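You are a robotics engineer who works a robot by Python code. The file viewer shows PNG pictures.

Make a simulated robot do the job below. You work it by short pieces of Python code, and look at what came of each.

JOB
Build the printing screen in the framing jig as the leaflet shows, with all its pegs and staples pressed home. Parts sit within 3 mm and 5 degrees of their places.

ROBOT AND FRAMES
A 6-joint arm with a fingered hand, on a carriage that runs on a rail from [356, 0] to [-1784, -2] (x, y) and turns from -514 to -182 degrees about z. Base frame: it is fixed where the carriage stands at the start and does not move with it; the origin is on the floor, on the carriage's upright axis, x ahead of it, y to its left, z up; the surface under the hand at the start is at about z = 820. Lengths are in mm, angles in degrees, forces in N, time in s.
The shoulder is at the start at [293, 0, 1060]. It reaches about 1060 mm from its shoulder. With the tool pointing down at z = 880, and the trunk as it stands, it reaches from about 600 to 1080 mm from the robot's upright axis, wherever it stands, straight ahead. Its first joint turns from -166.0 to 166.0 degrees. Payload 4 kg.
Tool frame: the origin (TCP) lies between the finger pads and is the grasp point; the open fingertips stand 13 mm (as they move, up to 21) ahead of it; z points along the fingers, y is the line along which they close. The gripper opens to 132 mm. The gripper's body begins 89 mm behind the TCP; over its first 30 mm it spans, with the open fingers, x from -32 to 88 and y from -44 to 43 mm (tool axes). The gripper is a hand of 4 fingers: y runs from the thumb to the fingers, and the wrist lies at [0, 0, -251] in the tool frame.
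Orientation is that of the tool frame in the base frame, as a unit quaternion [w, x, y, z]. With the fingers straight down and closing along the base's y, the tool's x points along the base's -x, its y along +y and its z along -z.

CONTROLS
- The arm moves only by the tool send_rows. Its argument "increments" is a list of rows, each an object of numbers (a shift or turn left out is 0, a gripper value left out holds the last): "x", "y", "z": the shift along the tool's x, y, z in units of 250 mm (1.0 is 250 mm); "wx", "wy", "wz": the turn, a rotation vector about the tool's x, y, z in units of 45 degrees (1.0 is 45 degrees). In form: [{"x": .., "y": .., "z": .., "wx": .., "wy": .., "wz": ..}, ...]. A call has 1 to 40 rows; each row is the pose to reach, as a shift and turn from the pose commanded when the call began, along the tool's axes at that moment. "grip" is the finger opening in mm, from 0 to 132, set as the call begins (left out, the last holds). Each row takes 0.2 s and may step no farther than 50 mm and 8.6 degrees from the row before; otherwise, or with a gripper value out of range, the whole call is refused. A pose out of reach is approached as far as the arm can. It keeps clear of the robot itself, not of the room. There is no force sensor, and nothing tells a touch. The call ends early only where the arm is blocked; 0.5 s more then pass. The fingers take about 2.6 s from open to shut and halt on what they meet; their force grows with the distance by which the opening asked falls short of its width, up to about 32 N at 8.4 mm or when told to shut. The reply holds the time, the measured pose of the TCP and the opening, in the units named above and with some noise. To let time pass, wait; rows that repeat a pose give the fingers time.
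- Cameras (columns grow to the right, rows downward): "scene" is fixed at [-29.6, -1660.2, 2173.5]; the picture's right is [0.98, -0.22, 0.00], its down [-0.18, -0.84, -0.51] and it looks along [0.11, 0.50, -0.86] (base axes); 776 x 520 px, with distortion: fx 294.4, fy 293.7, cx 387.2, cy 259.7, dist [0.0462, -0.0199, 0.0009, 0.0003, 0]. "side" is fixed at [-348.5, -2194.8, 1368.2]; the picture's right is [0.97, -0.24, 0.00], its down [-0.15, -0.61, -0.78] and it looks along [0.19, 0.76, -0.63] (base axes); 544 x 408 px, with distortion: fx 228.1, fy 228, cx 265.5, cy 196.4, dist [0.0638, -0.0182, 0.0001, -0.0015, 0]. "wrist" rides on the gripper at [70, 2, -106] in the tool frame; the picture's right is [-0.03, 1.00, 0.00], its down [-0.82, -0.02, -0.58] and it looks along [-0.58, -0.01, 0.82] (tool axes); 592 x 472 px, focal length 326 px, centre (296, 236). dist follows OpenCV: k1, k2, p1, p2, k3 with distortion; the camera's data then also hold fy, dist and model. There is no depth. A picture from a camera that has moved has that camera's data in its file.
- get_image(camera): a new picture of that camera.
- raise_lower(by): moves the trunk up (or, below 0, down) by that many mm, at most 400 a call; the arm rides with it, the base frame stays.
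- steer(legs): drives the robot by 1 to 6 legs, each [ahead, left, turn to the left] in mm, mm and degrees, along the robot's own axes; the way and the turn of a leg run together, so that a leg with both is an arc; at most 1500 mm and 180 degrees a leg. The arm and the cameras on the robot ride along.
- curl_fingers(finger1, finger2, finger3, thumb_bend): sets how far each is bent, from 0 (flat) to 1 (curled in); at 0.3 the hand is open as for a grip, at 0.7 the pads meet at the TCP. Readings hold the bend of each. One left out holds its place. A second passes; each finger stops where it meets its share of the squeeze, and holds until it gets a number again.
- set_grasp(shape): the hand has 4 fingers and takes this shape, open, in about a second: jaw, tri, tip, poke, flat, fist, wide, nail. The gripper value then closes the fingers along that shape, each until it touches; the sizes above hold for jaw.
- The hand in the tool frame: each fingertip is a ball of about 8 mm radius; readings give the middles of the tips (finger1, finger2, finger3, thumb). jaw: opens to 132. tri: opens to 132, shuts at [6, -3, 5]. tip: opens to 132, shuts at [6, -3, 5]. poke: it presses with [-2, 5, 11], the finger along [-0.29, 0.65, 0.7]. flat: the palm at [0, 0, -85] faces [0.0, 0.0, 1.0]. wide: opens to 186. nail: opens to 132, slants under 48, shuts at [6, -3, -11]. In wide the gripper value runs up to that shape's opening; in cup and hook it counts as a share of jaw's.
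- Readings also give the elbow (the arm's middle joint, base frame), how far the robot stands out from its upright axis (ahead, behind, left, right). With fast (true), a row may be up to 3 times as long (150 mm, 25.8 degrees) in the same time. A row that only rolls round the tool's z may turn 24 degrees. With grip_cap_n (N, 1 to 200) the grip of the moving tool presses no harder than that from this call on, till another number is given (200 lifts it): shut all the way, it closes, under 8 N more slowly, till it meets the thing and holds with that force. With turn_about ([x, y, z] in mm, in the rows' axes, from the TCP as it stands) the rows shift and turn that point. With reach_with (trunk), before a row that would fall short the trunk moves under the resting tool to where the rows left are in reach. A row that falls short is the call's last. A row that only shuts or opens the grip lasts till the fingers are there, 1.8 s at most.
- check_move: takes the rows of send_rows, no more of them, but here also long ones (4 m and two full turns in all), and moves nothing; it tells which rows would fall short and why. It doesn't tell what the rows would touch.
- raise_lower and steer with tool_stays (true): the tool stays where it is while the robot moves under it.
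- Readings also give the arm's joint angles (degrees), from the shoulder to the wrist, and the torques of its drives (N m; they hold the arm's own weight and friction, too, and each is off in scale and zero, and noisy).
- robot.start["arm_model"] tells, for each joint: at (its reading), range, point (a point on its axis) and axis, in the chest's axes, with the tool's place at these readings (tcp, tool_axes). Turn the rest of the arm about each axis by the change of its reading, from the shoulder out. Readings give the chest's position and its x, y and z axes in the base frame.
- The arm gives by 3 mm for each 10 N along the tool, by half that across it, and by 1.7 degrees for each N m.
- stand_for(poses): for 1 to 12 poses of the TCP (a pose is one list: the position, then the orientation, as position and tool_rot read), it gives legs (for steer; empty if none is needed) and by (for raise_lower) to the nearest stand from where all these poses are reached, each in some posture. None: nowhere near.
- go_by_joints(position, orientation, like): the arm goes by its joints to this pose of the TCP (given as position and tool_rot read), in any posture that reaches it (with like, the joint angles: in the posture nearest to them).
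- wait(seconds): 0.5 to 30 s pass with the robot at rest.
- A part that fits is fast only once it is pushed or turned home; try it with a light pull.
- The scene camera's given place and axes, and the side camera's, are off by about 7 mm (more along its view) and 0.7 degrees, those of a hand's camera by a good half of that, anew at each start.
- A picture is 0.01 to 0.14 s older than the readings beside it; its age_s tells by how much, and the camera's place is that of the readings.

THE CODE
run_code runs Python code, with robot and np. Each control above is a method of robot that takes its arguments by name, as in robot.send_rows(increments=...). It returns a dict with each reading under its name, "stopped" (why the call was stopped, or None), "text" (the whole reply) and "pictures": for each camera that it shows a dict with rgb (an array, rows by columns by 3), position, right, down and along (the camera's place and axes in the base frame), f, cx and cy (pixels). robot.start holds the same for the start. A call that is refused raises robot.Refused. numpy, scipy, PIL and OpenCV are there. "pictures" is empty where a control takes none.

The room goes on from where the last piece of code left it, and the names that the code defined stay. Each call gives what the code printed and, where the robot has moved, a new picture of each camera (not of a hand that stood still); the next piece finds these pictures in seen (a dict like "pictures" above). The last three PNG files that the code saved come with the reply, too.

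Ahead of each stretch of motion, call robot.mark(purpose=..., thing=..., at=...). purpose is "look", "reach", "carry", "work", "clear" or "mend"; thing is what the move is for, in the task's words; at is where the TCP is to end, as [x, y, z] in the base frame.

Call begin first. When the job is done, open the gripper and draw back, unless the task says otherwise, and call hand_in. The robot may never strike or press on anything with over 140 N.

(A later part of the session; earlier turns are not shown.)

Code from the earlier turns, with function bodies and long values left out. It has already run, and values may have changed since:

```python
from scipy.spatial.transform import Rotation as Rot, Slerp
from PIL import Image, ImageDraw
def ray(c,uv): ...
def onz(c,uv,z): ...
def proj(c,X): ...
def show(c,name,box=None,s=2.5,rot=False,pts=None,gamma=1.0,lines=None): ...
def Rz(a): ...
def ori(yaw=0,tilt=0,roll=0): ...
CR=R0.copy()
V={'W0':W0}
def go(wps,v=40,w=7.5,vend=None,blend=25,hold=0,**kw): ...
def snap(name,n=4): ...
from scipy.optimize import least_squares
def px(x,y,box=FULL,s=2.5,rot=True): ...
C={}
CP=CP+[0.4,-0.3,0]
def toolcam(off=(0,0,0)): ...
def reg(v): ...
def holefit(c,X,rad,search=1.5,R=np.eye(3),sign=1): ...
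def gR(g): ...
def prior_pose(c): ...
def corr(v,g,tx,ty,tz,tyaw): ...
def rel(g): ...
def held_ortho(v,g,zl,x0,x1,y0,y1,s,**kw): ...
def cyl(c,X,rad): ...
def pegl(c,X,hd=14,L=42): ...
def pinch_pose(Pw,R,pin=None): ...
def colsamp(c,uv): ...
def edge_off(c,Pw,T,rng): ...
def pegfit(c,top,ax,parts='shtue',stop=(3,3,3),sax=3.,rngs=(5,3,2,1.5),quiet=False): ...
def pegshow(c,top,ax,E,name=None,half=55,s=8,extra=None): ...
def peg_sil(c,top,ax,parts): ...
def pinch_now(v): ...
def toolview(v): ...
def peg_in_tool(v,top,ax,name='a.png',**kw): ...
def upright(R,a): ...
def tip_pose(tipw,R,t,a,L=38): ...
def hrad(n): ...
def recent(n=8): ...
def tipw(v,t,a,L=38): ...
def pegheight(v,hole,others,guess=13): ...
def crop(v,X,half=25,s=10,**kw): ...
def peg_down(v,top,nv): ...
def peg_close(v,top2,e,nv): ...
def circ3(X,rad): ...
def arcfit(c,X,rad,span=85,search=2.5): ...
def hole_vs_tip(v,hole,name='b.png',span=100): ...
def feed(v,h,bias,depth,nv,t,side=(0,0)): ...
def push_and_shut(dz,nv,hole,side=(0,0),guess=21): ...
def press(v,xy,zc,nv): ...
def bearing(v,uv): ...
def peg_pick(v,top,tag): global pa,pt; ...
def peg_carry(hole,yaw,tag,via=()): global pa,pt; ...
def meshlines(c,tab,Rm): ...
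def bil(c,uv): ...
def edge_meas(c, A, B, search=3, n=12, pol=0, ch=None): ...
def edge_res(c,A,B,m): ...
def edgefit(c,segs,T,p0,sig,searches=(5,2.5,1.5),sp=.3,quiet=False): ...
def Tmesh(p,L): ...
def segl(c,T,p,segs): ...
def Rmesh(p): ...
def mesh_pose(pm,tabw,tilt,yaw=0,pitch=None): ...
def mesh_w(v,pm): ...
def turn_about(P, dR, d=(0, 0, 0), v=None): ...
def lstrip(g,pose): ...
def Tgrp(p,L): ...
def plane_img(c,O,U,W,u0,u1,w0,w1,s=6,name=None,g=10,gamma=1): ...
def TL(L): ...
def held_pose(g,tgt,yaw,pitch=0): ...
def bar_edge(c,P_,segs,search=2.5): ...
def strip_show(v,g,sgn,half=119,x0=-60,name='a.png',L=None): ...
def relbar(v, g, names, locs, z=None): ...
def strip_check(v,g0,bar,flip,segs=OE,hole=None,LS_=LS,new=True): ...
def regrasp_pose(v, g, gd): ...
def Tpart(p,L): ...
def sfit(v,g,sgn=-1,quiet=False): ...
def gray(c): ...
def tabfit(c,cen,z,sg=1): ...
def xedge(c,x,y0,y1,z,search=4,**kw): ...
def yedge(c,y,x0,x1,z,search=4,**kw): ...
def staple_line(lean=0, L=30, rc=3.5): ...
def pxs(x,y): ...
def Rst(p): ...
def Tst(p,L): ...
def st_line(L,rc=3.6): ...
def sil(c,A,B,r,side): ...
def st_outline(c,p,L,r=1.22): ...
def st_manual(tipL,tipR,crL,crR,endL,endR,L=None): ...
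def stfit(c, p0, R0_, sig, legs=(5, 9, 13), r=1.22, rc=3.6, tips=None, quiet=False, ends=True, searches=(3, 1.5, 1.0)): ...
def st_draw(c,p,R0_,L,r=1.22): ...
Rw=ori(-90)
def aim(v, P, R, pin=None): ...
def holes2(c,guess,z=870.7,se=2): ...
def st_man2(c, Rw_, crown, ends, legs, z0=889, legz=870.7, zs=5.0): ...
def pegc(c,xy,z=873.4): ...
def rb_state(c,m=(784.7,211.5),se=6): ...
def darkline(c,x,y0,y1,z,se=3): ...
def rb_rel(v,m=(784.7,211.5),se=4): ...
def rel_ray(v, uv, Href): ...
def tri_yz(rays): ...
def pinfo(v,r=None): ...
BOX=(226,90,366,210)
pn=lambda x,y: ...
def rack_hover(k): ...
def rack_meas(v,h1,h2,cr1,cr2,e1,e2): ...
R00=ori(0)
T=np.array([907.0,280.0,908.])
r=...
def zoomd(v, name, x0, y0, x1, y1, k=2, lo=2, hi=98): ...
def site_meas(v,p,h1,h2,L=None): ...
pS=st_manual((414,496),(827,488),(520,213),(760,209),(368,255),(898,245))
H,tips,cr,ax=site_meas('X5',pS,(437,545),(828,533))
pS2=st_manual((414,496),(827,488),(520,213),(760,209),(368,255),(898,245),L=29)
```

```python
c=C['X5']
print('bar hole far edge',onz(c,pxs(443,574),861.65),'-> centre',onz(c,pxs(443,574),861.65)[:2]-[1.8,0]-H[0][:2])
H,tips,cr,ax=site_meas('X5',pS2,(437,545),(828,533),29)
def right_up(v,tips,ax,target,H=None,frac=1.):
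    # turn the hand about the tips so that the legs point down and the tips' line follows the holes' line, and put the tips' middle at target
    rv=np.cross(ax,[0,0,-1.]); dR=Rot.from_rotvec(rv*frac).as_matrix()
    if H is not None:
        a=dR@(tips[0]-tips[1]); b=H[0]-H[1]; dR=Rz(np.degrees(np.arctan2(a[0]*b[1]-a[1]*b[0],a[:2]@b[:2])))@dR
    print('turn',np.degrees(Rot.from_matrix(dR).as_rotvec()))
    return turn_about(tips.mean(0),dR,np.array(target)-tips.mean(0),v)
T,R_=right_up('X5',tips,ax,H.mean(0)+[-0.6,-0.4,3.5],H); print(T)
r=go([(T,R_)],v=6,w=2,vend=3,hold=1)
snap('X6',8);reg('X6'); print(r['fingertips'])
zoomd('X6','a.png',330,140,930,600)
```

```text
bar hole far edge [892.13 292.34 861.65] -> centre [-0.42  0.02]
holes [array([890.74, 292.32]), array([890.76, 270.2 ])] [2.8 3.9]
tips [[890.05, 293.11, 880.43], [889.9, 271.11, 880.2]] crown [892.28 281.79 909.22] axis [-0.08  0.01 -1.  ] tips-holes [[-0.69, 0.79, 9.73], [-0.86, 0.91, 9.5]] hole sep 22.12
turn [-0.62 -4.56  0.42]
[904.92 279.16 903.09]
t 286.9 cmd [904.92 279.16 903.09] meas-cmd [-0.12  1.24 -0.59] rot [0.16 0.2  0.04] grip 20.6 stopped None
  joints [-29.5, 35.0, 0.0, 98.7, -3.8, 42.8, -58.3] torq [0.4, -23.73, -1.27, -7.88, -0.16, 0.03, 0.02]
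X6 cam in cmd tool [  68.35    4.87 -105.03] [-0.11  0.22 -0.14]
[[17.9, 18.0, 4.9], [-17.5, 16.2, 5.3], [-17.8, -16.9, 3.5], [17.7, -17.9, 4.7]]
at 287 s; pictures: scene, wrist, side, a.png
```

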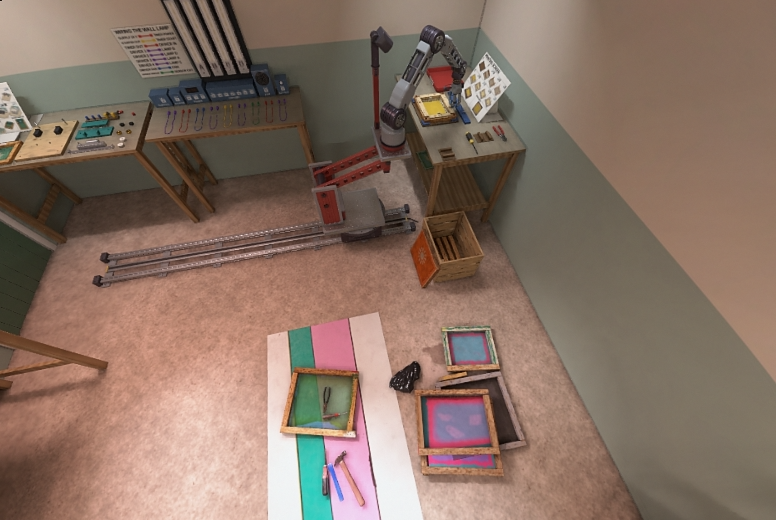

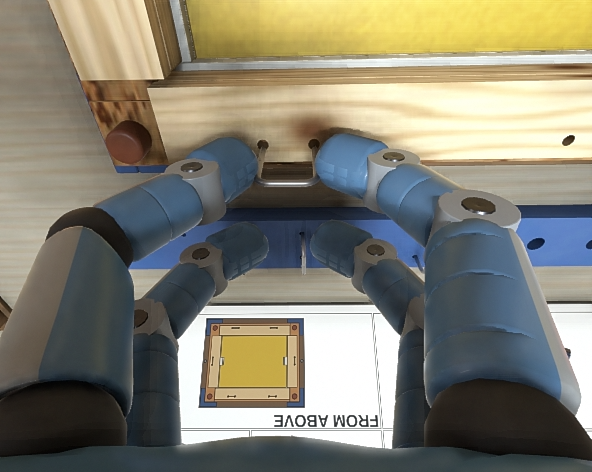

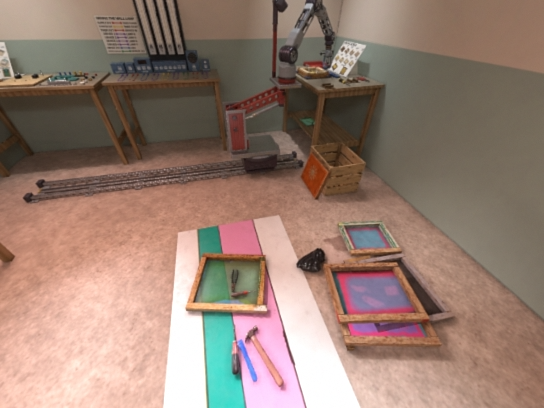

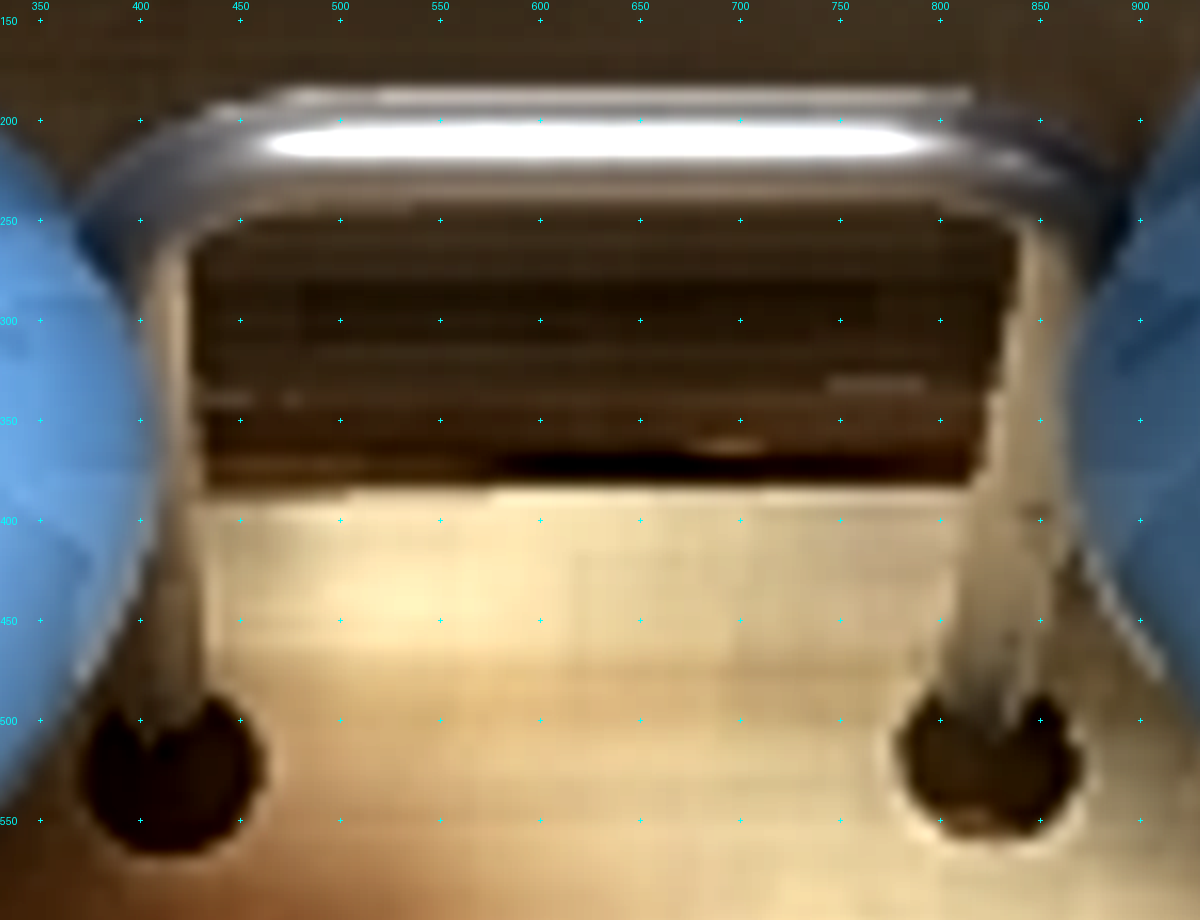

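```python
pS=st_manual((411,494),(824,488),(520,214),(760,211),(365,257),(896,247),L=29)
H,tips,cr,ax=site_meas('X6',pS,(416,524),(825,518),29)
```

```text
staple [14.08 -0.08 -1.13  0.38  4.01 -0.46 27.  ] [-0.2  0.   0.1 -0.   0.  -0.   0.3 -0.3  0.5  0.  -0.3]
holes [array([891.05, 292.26]), array([891.15, 270.19])] [2.6 3.1]
tips [[891.51, 292.42, 873.54], [891.55, 270.42, 873.55]] crown [891.36 281.44 902.55] axis [ 0.01 -0.   -1.  ] tips-holes [[0.46, 0.15, 2.84], [0.41, 0.23, 2.85]] hole sep 22.07
at 287 s; pictures: none, as the robot has not moved
```

```python
d=np.array([-0.9,-0.4,0])
r=go([(CP+d+[0,0,-1.5],CR),(CP+d+[0,0,-9],CR)],v=3,blend=0.5,vend=2.5,hold=1)
snap('X7',8);reg('X7'); print(r['fingertips'])
zoomd('X7','a.png',330,140,930,600)
```

```text
t 288.1 cmd [904.02 278.76 894.09] meas-cmd [0.68 0.34 0.01] rot [0.16 0.2  0.04] grip 18.8 stopped None
  joints [-29.4, 35.7, 0.0, 99.2, -3.8, 41.7, -58.2] torq [-0.04, -24.72, -0.84, -7.65, -0.24, -0.14, 0.0]
X7 cam in cmd tool [  70.46    3.27 -106.29] [-0.08  0.32 -0.08]
[[17.9, 18.0, 4.9], [-18.2, 18.2, 4.4], [-17.9, -17.5, 5.1], [18.0, -16.4, 4.2]]
at 288 s; pictures: scene, wrist, side, a.png
```

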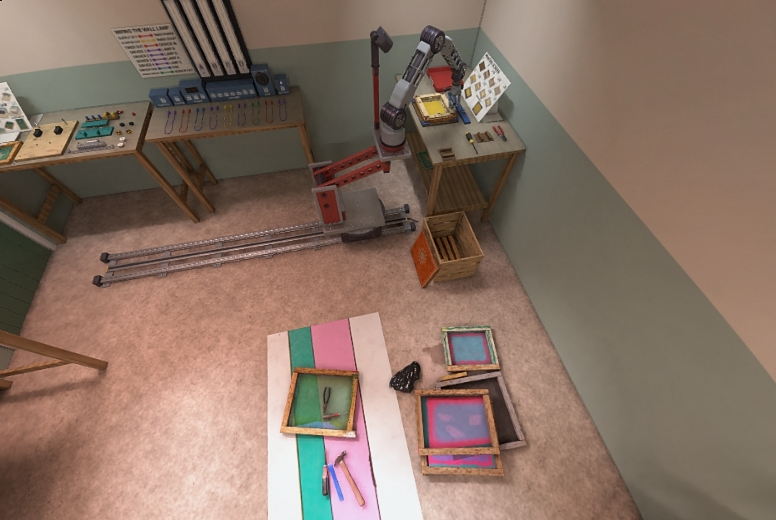

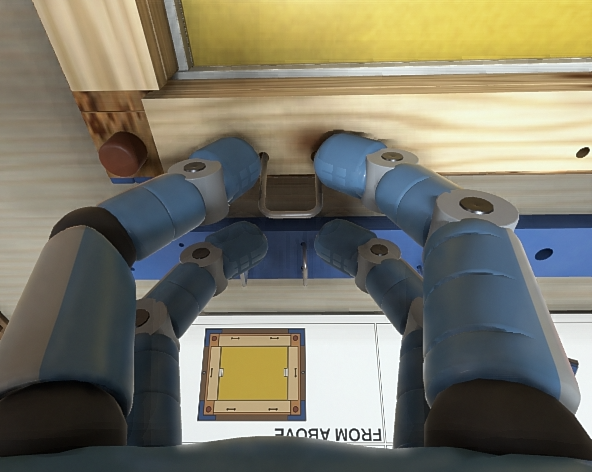

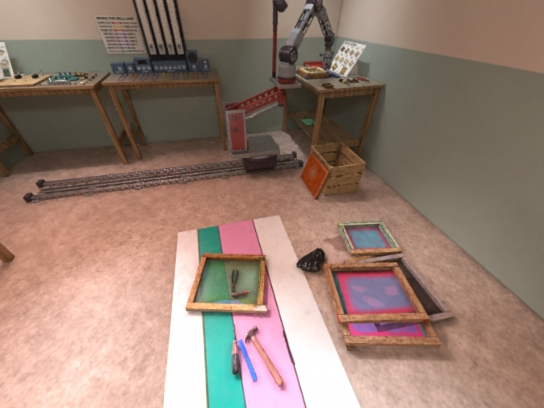

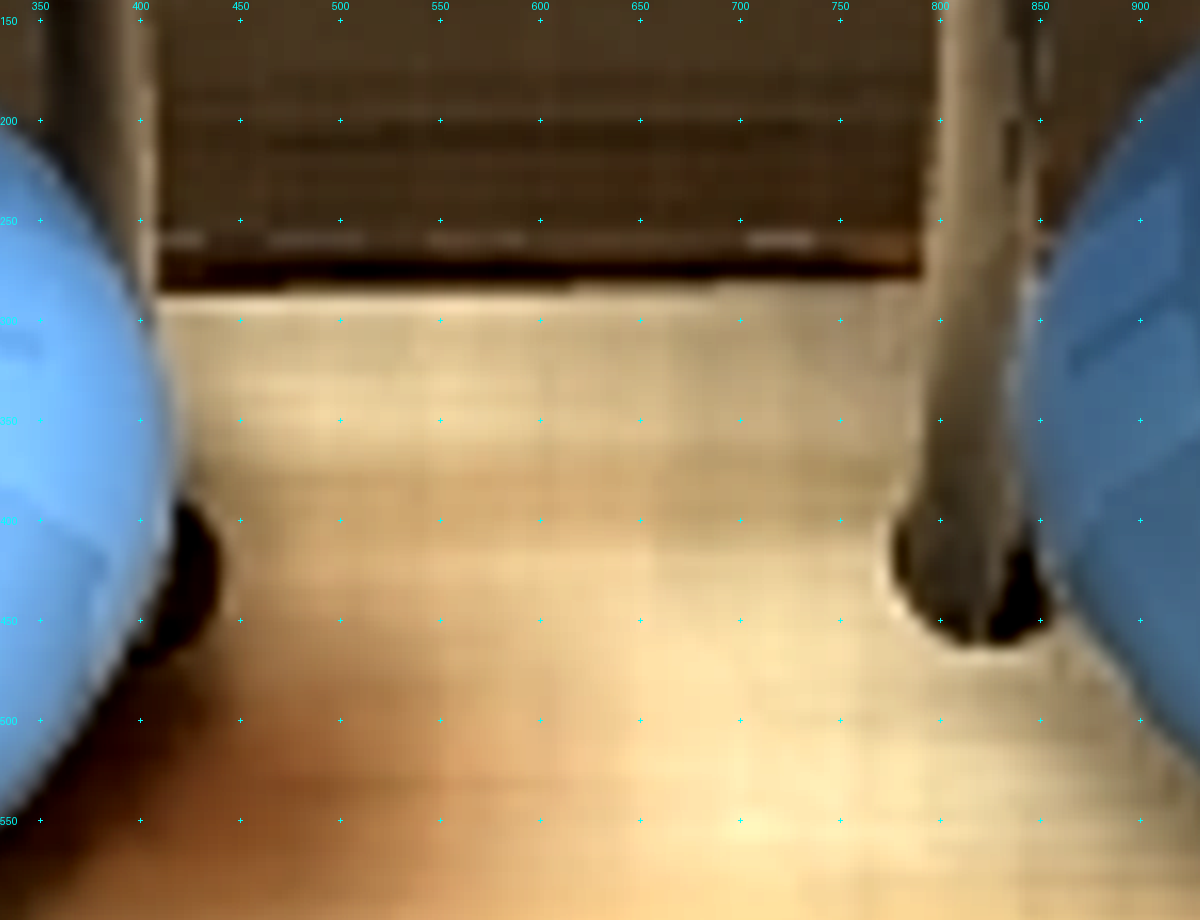

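```python
BX7=(226,120,366,240)
show(C['X7'],'a.png',BX7,8,rot=True)
c=C['X7']; print(c['tp'],C['X6']['tp'])
for v in ['X5','X6','X7']:
    c=C[v]
    print(v,'strip inner edge',xedge(c,866,255,305,870.7,3)[0],'outer',xedge(c,899,274,288,870.7,3)[0],'end',yedge(c,229,872,895,870.7,5)[0], 'peg-side bar outer',xedge(c,905.5,200,222,861.65,4)[0])
show(C['X7'],'b.png',None,2,rot=True)
```

```text
[904.13 280.04 893.8 ] [905.48 281.64 902.48]
X5 strip inner edge [866.7  280.04] outer [898.91 281.01] end [883.39 227.  ] peg-side bar outer [904.58 211.25]
X6 strip inner edge [866.94 280.05] outer [899.23 281.  ] end [883.38 227.02] peg-side bar outer [904.94 211.18]
X7 strip inner edge [867.   280.06] outer [899.29 281.  ] end [883.46 226.76] peg-side bar outer [904.64 211.28]
at 288 s; pictures: a.png, b.png
```

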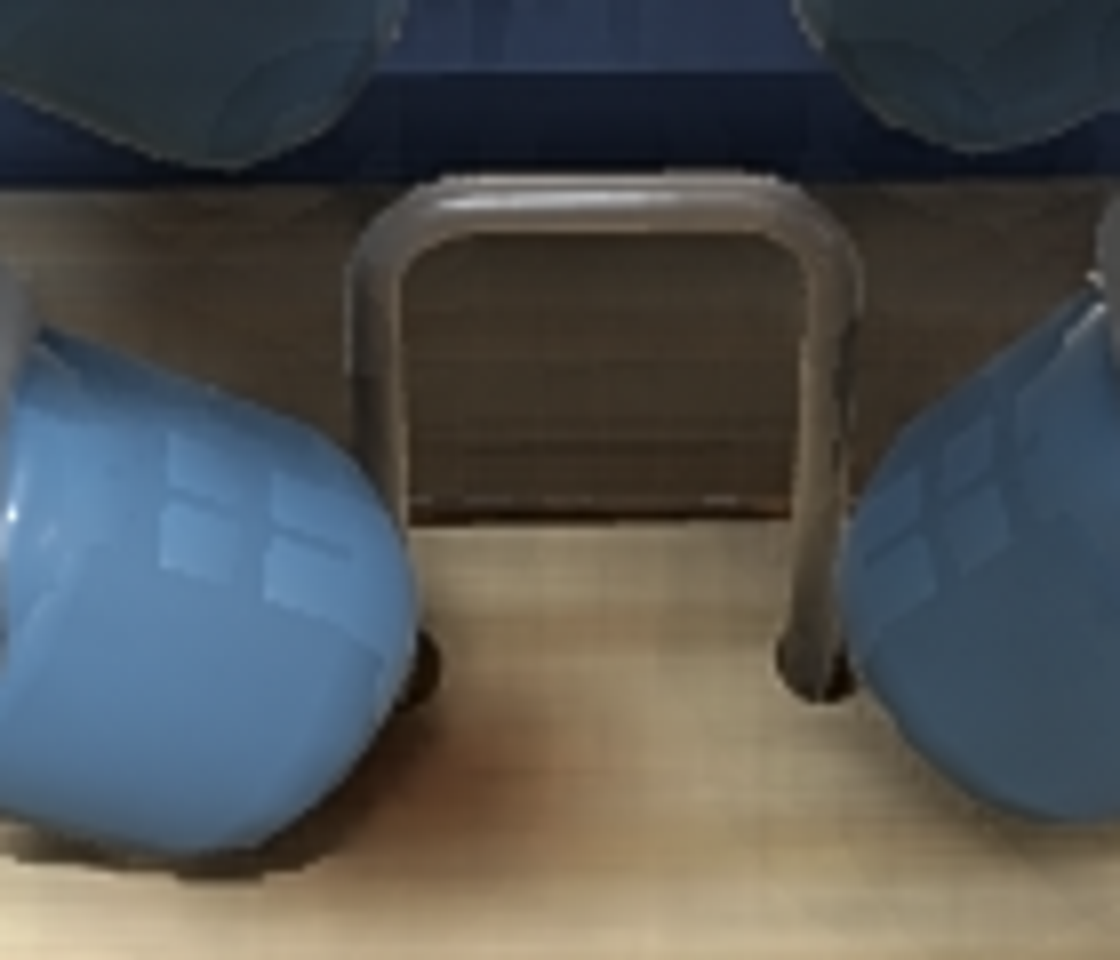

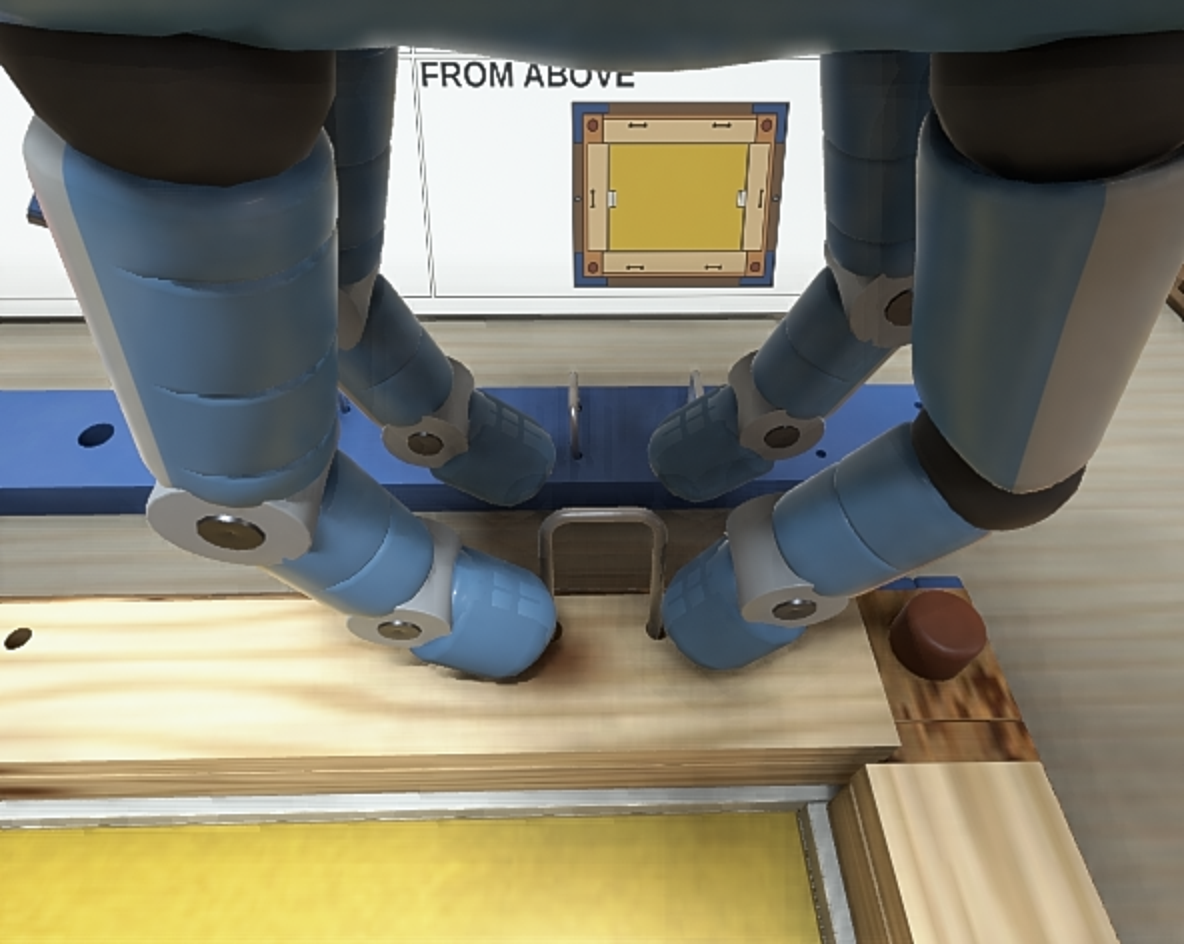

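```python
c=C['X7']; p7=lambda x,y: px(x,y,BX7,8)
H7=np.array([[891.1,292.1,870.7],[891.2,270.0,870.7]])
hh=holefit(c,onz(c,p7(822,660),870.7),2.45,1); print(hh); H7=H7+ (hh[0]-H7[1])
def lean_fit(c,H,crown,legL,legR,p0,Rb=R00):
    T=lambda p,L: p[:3]+np.array(L,float)@(Rb@Rst(p)).T
    def f(q):
        r=[edge_res(c,*T(q,[(0,-7,0),(0,7,0)]),(u,))/.2 for u in crown]
        for sg,us in ((1,legL),(-1,legR)):
            A,B=T(q,[(0,11*sg,4),(0,11*sg,16)]); r+=[edge_res(c,A,B,(u,))/.2 for u in us]
        A,B=T(q,[(0,0,0),(0,0,20)]); X=A+(B-A)*(870.7-A[2])/(B[2]-A[2]); dv=B-A; th=np.arctan2(np.hypot(*dv[:2]),-dv[2]); n=-dv[:2]/np.hypot(*dv[:2])
        r+=list((X[:2]-H.mean(0)[:2]-n*(2.45-1.22/np.cos(th)))/[.3,.8])
        return np.r_[r,q[3]/2,q[5]/2]
    s=least_squares(f,p0); q=s.x; print(q,np.round(s.fun,1)); print('tips',T(q,[(0,11,29),(0,-11,29)])); return q
q7=lean_fit(c,H7,[p7(500,205),p7(720,203)],[p7(374,300),p7(378,400)],[p7(832,300),p7(826,430),p7(818,560)],np.r_[903,281,892,0,25,0.])
show(c,'a.png',BX7,8,rot=True,lines=st_draw(c,q7,R00,29))
ft=np.array(V['X7']['r']['fingertips']); print(c['tp']+ft@c['tR'].T)
```

```text
(array([891.28, 269.38, 870.7 ]), np.float64(2.03646790224224))
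[901.8  280.9  896.55   0.56  20.09   0.62] [ 0.1 -0.1 -0.3  0.5  0.3 -0.5 -0.  -0.1  0.3  0.3  0.3]
tips [[891.9  291.68 869.21]
 [891.77 269.69 869.43]]
[[886.51 297.85 887.41]
 [922.47 298.35 890.59]
 [922.49 262.64 890.21]
 [886.61 263.46 888.42]]
at 288 s; pictures: a.png
```

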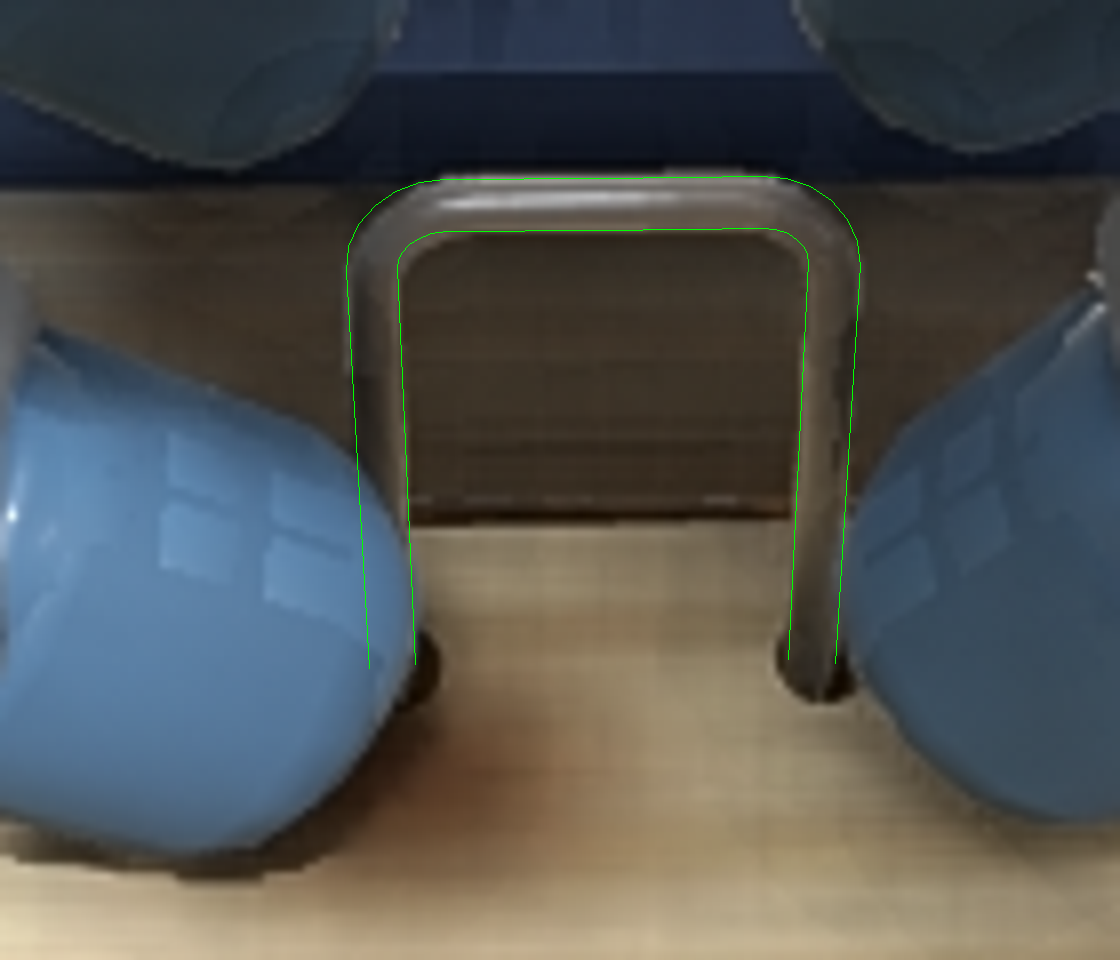

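```python
robot.mark(purpose='mend',thing='second staple (right it in its holes)',at=[888.5,279.4,903])
r=go([(np.array([900.5,279.4,904.5]),R00)],v=5,w=2,vend=3)
r=go([(np.array([895.5,279.4,904.5]),R00)],v=1,vend=1,grip=0,grip_cap_n=200,hold=1)
snap('X8',6);reg('X8'); print(r['fingertips'])
show(C['X8'],'a.png',BX7,8,rot=True)
c=C['X8']; ft=np.array(r['fingertips']); print(c['tp']+ft@c['tR'].T)
```

```text
t 289.3 cmd [900.5 279.4 904.5] meas-cmd [-0.2  0.  -0.4] rot [0.   0.11 0.  ] grip 19.3 stopped None
  joints [-28.5, 36.2, 0.0, 96.0, 0.1, 48.0, -61.6] torq [0.62, -24.67, -0.98, -7.48, -0.1, -0.04, 0.02]
t 291.0 cmd [895.5 279.4 904.5] meas-cmd [ 1.5  0.9 -1. ] rot [0.   0.11 0.  ] grip 0.0 stopped None
  joints [-28.6, 35.7, 0.0, 96.8, 0.1, 47.6, -61.4] torq [-0.07, -24.32, -1.25, -7.86, -0.15, 0.04, -0.01]
X8 cam in cmd tool [  69.1    1.9 -105.4] [ 0.    0.32 -0.09]
[[17.7, 4.9, 4.6], [-17.8, 4.5, 4.1], [-17.9, -5.1, 3.6], [17.3, -4.2, 3.9]]
[[879.2  284.99 899.58]
 [914.7  284.6  899.96]
 [914.8  275.   900.46]
 [879.6  275.89 900.28]]
at 291 s; pictures: scene, wrist, side, a.png
```

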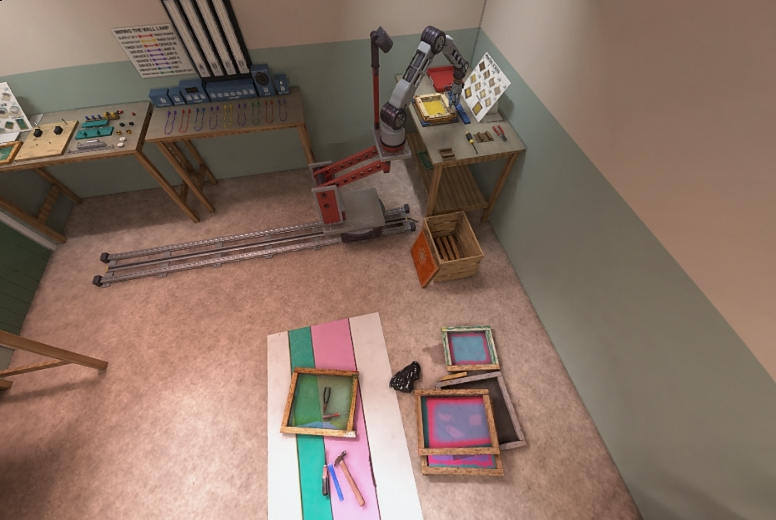

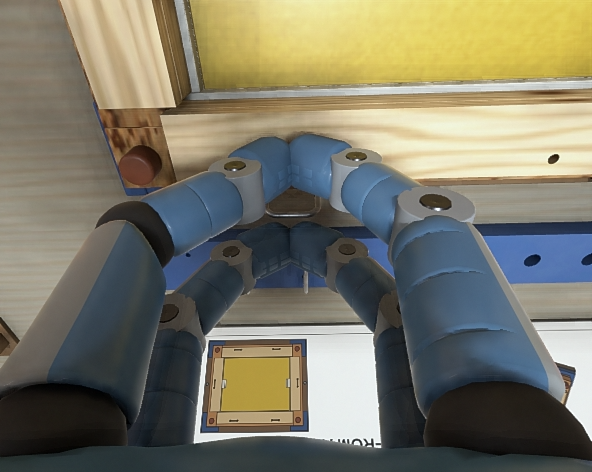

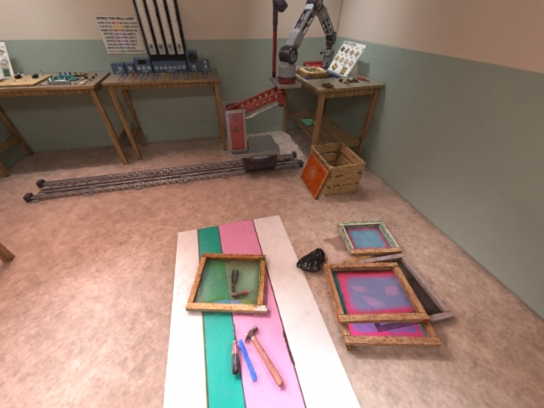

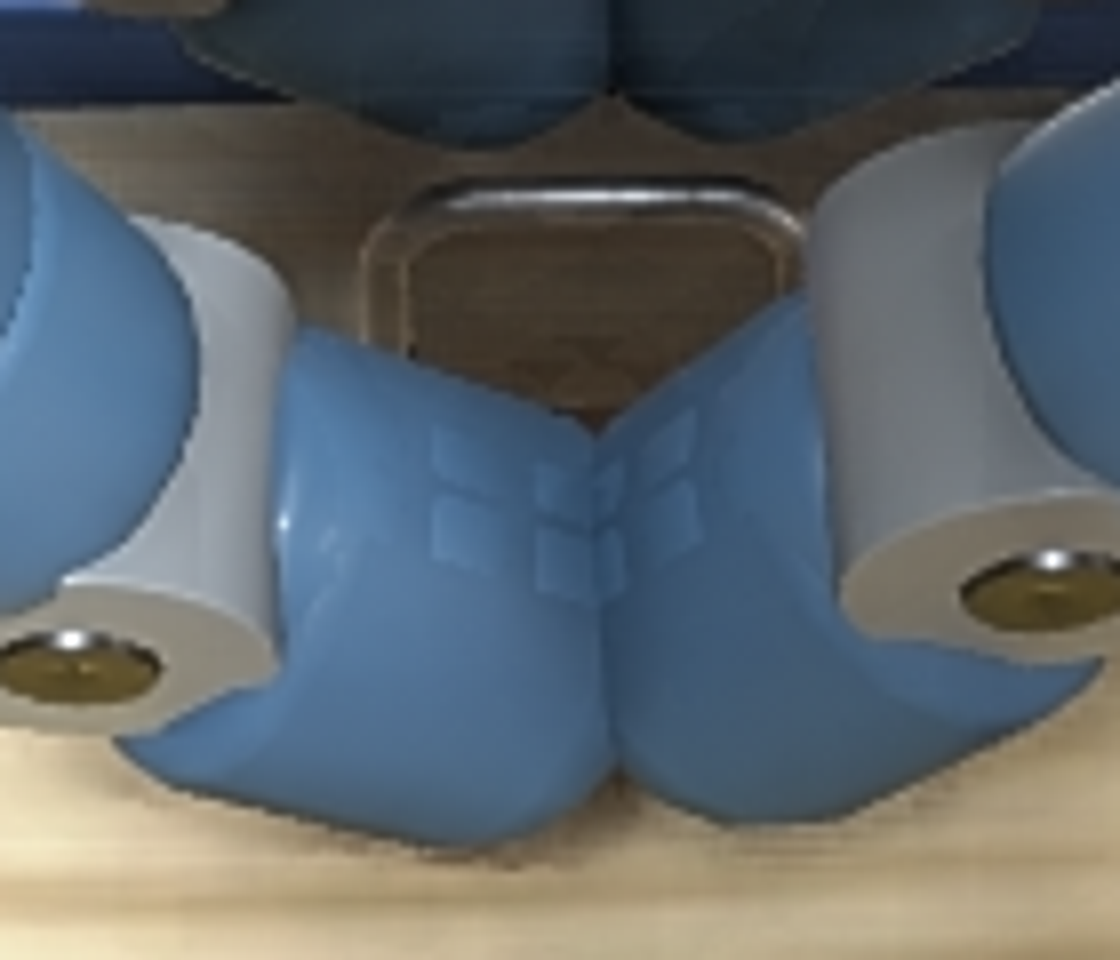

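```python
def crown_x(v,uv,zs=(888,890,892,894,896,898)):
    c=C[v]; print(v,[(z,round(float(onz(c,uv,z)[0]),1)) for z in zs])
crown_x('X7',p7(610,204)); crown_x('X8',p7(595,200))
r=go([(np.array([892.,279.7,904.3]),R00),(np.array([887.5,279.7,902.5]),R00)],v=1.5,blend=1,vend=1.2,hold=1)
snap('X9',6);reg('X9'); print(r['fingertips'])
show(C['X9'],'a.png',BX7,8,rot=True)
c=C['X9']; ft=np.array(r['fingertips']); print(c['tp']+ft@c['tR'].T)
```

```text
X7 [(888, 908.0), (890, 906.6), (892, 905.1), (894, 903.6), (896, 902.2), (898, 900.7)]
X8 [(888, 906.8), (890, 905.5), (892, 904.3), (894, 903.1), (896, 901.8), (898, 900.6)]
t 292.5 cmd [887.5 279.7 902.5] meas-cmd [ 1.   1.9 -1. ] rot [0.   0.11 0.  ] grip 0.0 stopped None
  joints [-29.1, 35.2, 0.0, 98.3, 0.1, 46.6, -60.9] torq [0.36, -24.47, -1.04, -7.77, -0.14, 0.03, 0.01]
X9 cam in cmd tool [  68.4    3.5 -106.3] [0.   0.23 0.03]
[[17.7, 4.9, 4.6], [-17.8, 4.5, 4.1], [-17.9, -5.1, 3.6], [18.0, -2.7, 3.9]]
[[871.16 286.44 897.6 ]
 [906.66 286.02 898.  ]
 [906.76 276.42 898.5 ]
 [870.86 278.84 898.3 ]]
at 293 s; pictures: scene, wrist, side, a.png
```

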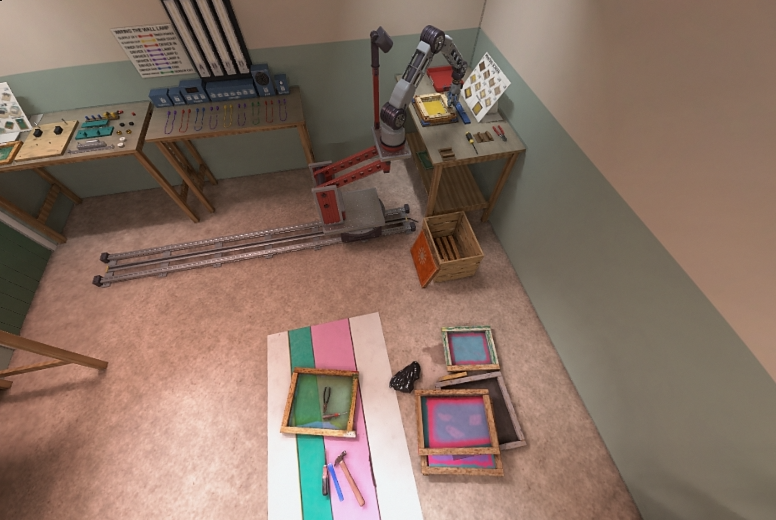

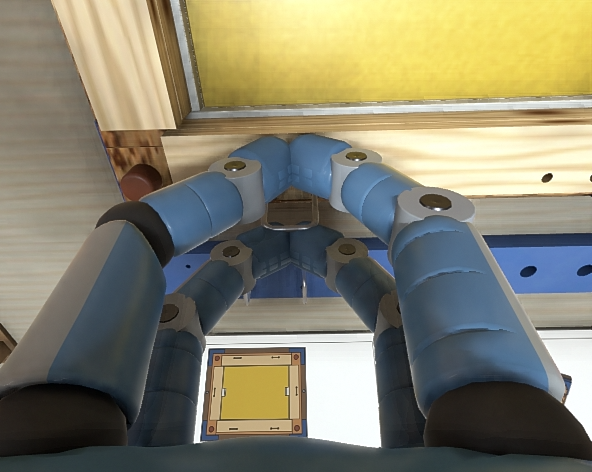

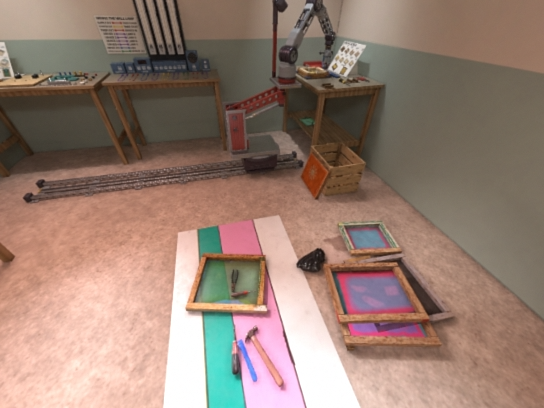

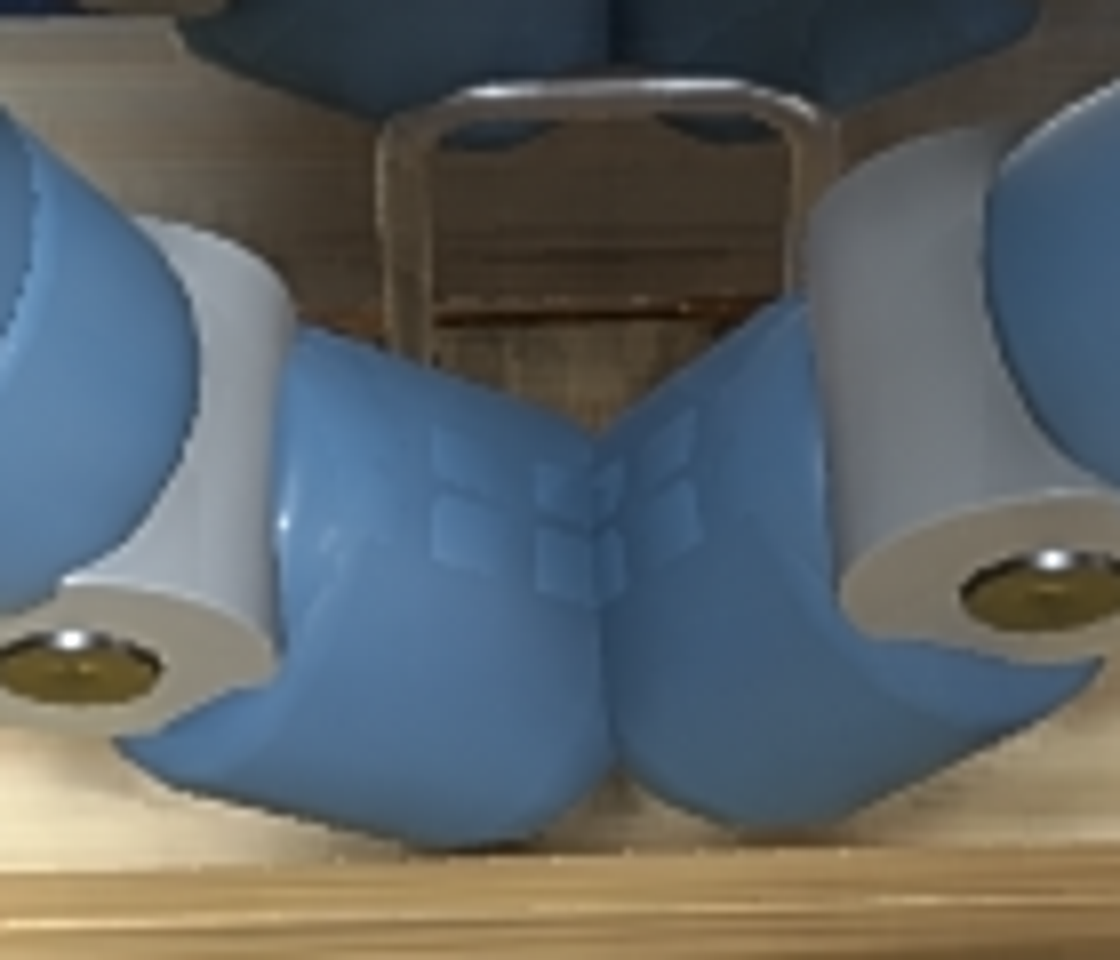

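```python
crown_x('X9',p7(610,102))
c=C['X9']
def leg_pt(c,uL,uR):
    a,b=ray(c,uL)[0],ray(c,uR)[0]; a=a/(a@c['along']); b=b/(b@c['along']); t=22/np.linalg.norm(a-b); return c['position']+t*(a+b)/2
print(leg_pt(c,p7(407,200),p7(812,195)),leg_pt(c,p7(409,280),p7(808,275)))
print(leg_pt(C['X7'],p7(374,300),p7(832,297)))
for v in ['X7','X8','X9']:
    c=C[v]
    print(v,'inner',xedge(c,866,235,255,870.7,3)[0],xedge(c,866,320,360,870.7,3)[0],'end',yedge(c,229,868,880,870.7,5)[0])
    print('   far holes',[holefit(c,q,2.45,2.5)[0].round(2) for q in ([890.7,399.5,870.7],[890.7,421.5,870.7])])
BOXs=BOX; BOX=BX7
zoomd('X9','a.png',330,0,930,460); BOX=BOXs
```

```text
X9 [(888, 903.9), (890, 902.6), (892, 901.3), (894, 899.9), (896, 898.6), (898, 897.2)]
[897.24 281.46 888.68] [894.77 281.54 884.3 ]
[900.12 280.86 891.17]
X7 inner [867.1  244.79] [866.89 340.32] end [874.37 226.83]
   far holes [array([890.9 , 400.25, 870.7 ]), array([893.5, 418.7, 870.7])]
X8 inner [867.05 244.84] [866.8  340.23] end [874.35 226.64]
   far holes [array([890.65, 399.95, 870.7 ]), array([893.5 , 419.15, 870.7 ])]
X9 inner [867.31 244.79] [867.09 340.29] end [874.37 226.73]
   far holes [array([891.15, 400.85, 870.7 ]), array([891.45, 423.2 , 870.7 ])]
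at 293 s; pictures: a.png
```

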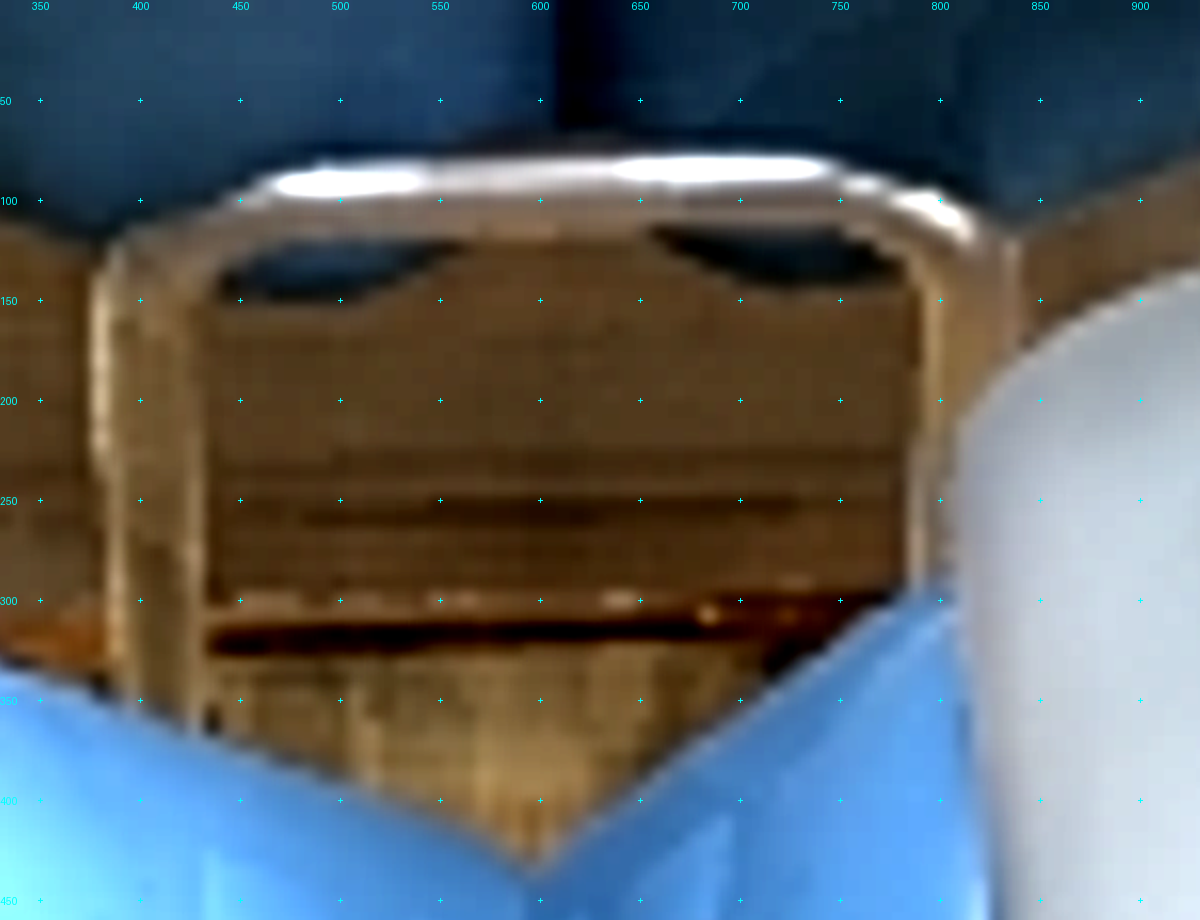

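```python
r=go([(CP+[-5.2,-0.5,-2.2],R00)],v=1.2,vend=1.2,hold=1)
snap('X10',6);reg('X10'); print(r['fingertips'])
c=C['X10']; ft=np.array(r['fingertips']); print(c['tp']+ft@c['tR'].T)
BOX=(226,130,366,250); zoomd('X10','a.png',330,0,930,500); BOX=BOXs
```

```text
t 293.9 cmd [882.3 279.2 900.3] meas-cmd [0.2 0.4 0.5] rot [0.   0.11 0.  ] grip 0.0 stopped None
  joints [-29.4, 34.7, 0.0, 99.5, 0.1, 45.9, -60.7] torq [-0.08, -24.55, -1.07, -7.77, -0.2, 0.09, 0.06]
X10 cam in cmd tool [  68.9    3.9 -107.5] [ 0.04  0.23 -0.02]
[[17.7, 4.9, 4.6], [-17.8, 4.5, 4.1], [-17.9, -5.1, 3.6], [18.0, -2.7, 3.9]]
[[865.12 285.69 896.62]
 [900.63 285.3  897.02]
 [900.73 275.7  897.52]
 [864.83 278.09 897.32]]
at 294 s; pictures: scene, wrist, side, a.png
```

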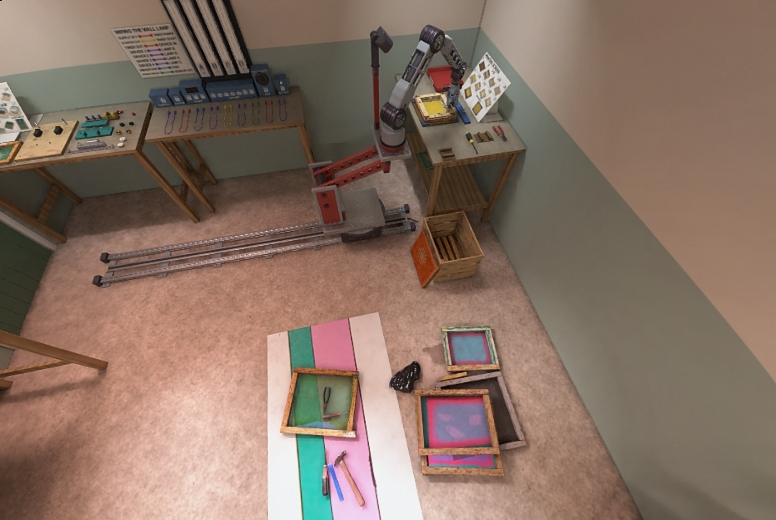

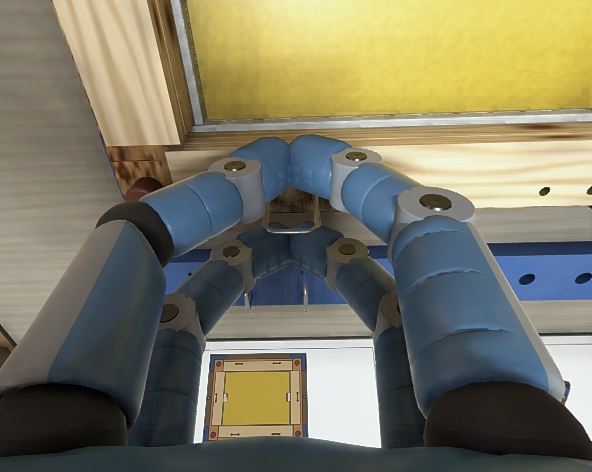

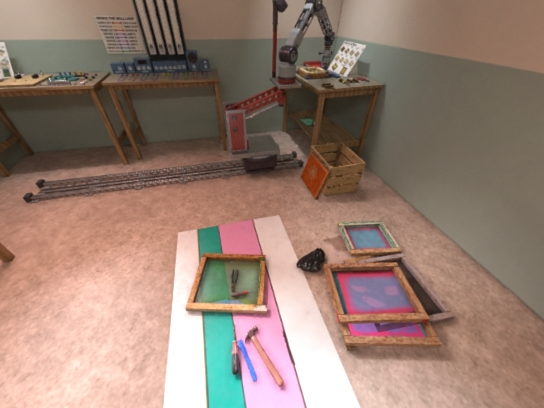

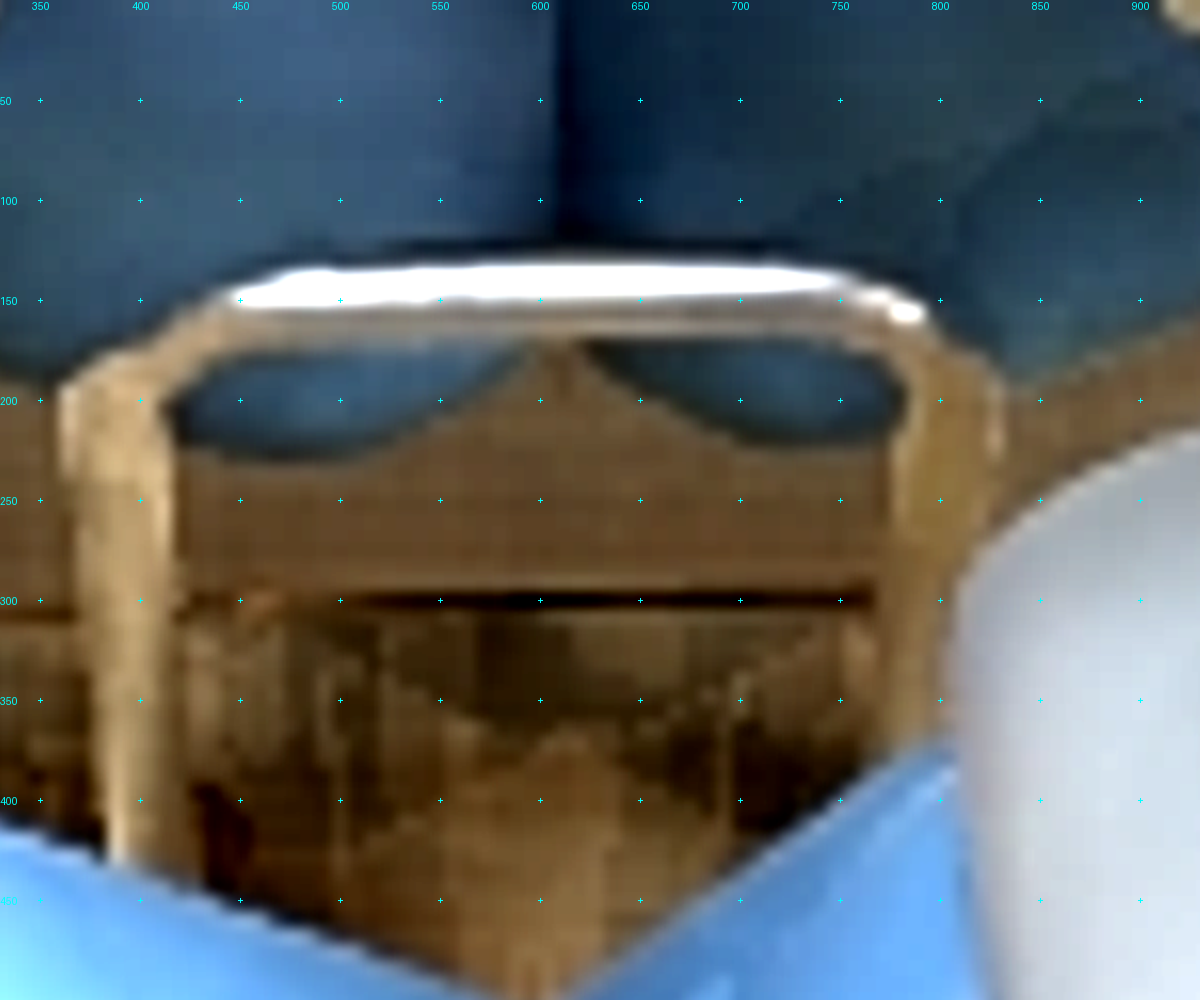

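```python
BXa=(226,130,366,250); pa8=lambda x,y: px(x,y,BXa,8)
c=C['X10']
crown_x('X10',pa8(600,149))
for a,b in [((390,230),(801,225)),((393,300),(793,295)),((398,370),(785,360))]: print(leg_pt(c,pa8(*a),pa8(*b)))
print('inner',xedge(c,866,235,255,870.7,3)[0],xedge(c,866,320,360,870.7,3)[0],'end',yedge(c,229,868,880,870.7,5)[0])
print('   far holes',[holefit(c,q,2.45,2.5)[0].round(2) for q in ([891,400.8,870.7],[891,423,870.7])])
H7=np.array([[891.2,292.0,870.7],[891.3,269.9,870.7]])
t=np.linspace(0,2*np.pi,30); circ=[proj(c,h+2.45*np.c_[np.cos(t),np.sin(t),0*t]) for h in H7]
snap('X10',16);reg('X10'); c=C['X10']
show(c,'a.png',(256,180,326,240),16,rot=True,gamma=0.7,lines=circ)
show(c,'b.png',(256,180,326,240),16,rot=True,gamma=0.6)
```

```text
X10 [(888, 899.5), (890, 898.1), (892, 896.7), (894, 895.4), (896, 894.0), (898, 892.6)]
[892.32 281.49 891.01]
[891.27 281.6  885.55]
[890.63 281.64 879.23]
inner [867.51 244.77] [867.37 340.35] end [874.43 226.54]
   far holes [array([891.45, 400.9 , 870.7 ]), array([891.5 , 423.35, 870.7 ])]
X10 cam in cmd tool [  68.9    3.9 -107.5] [ 0.04  0.23 -0.02]
at 294 s; pictures: a.png, b.png
```

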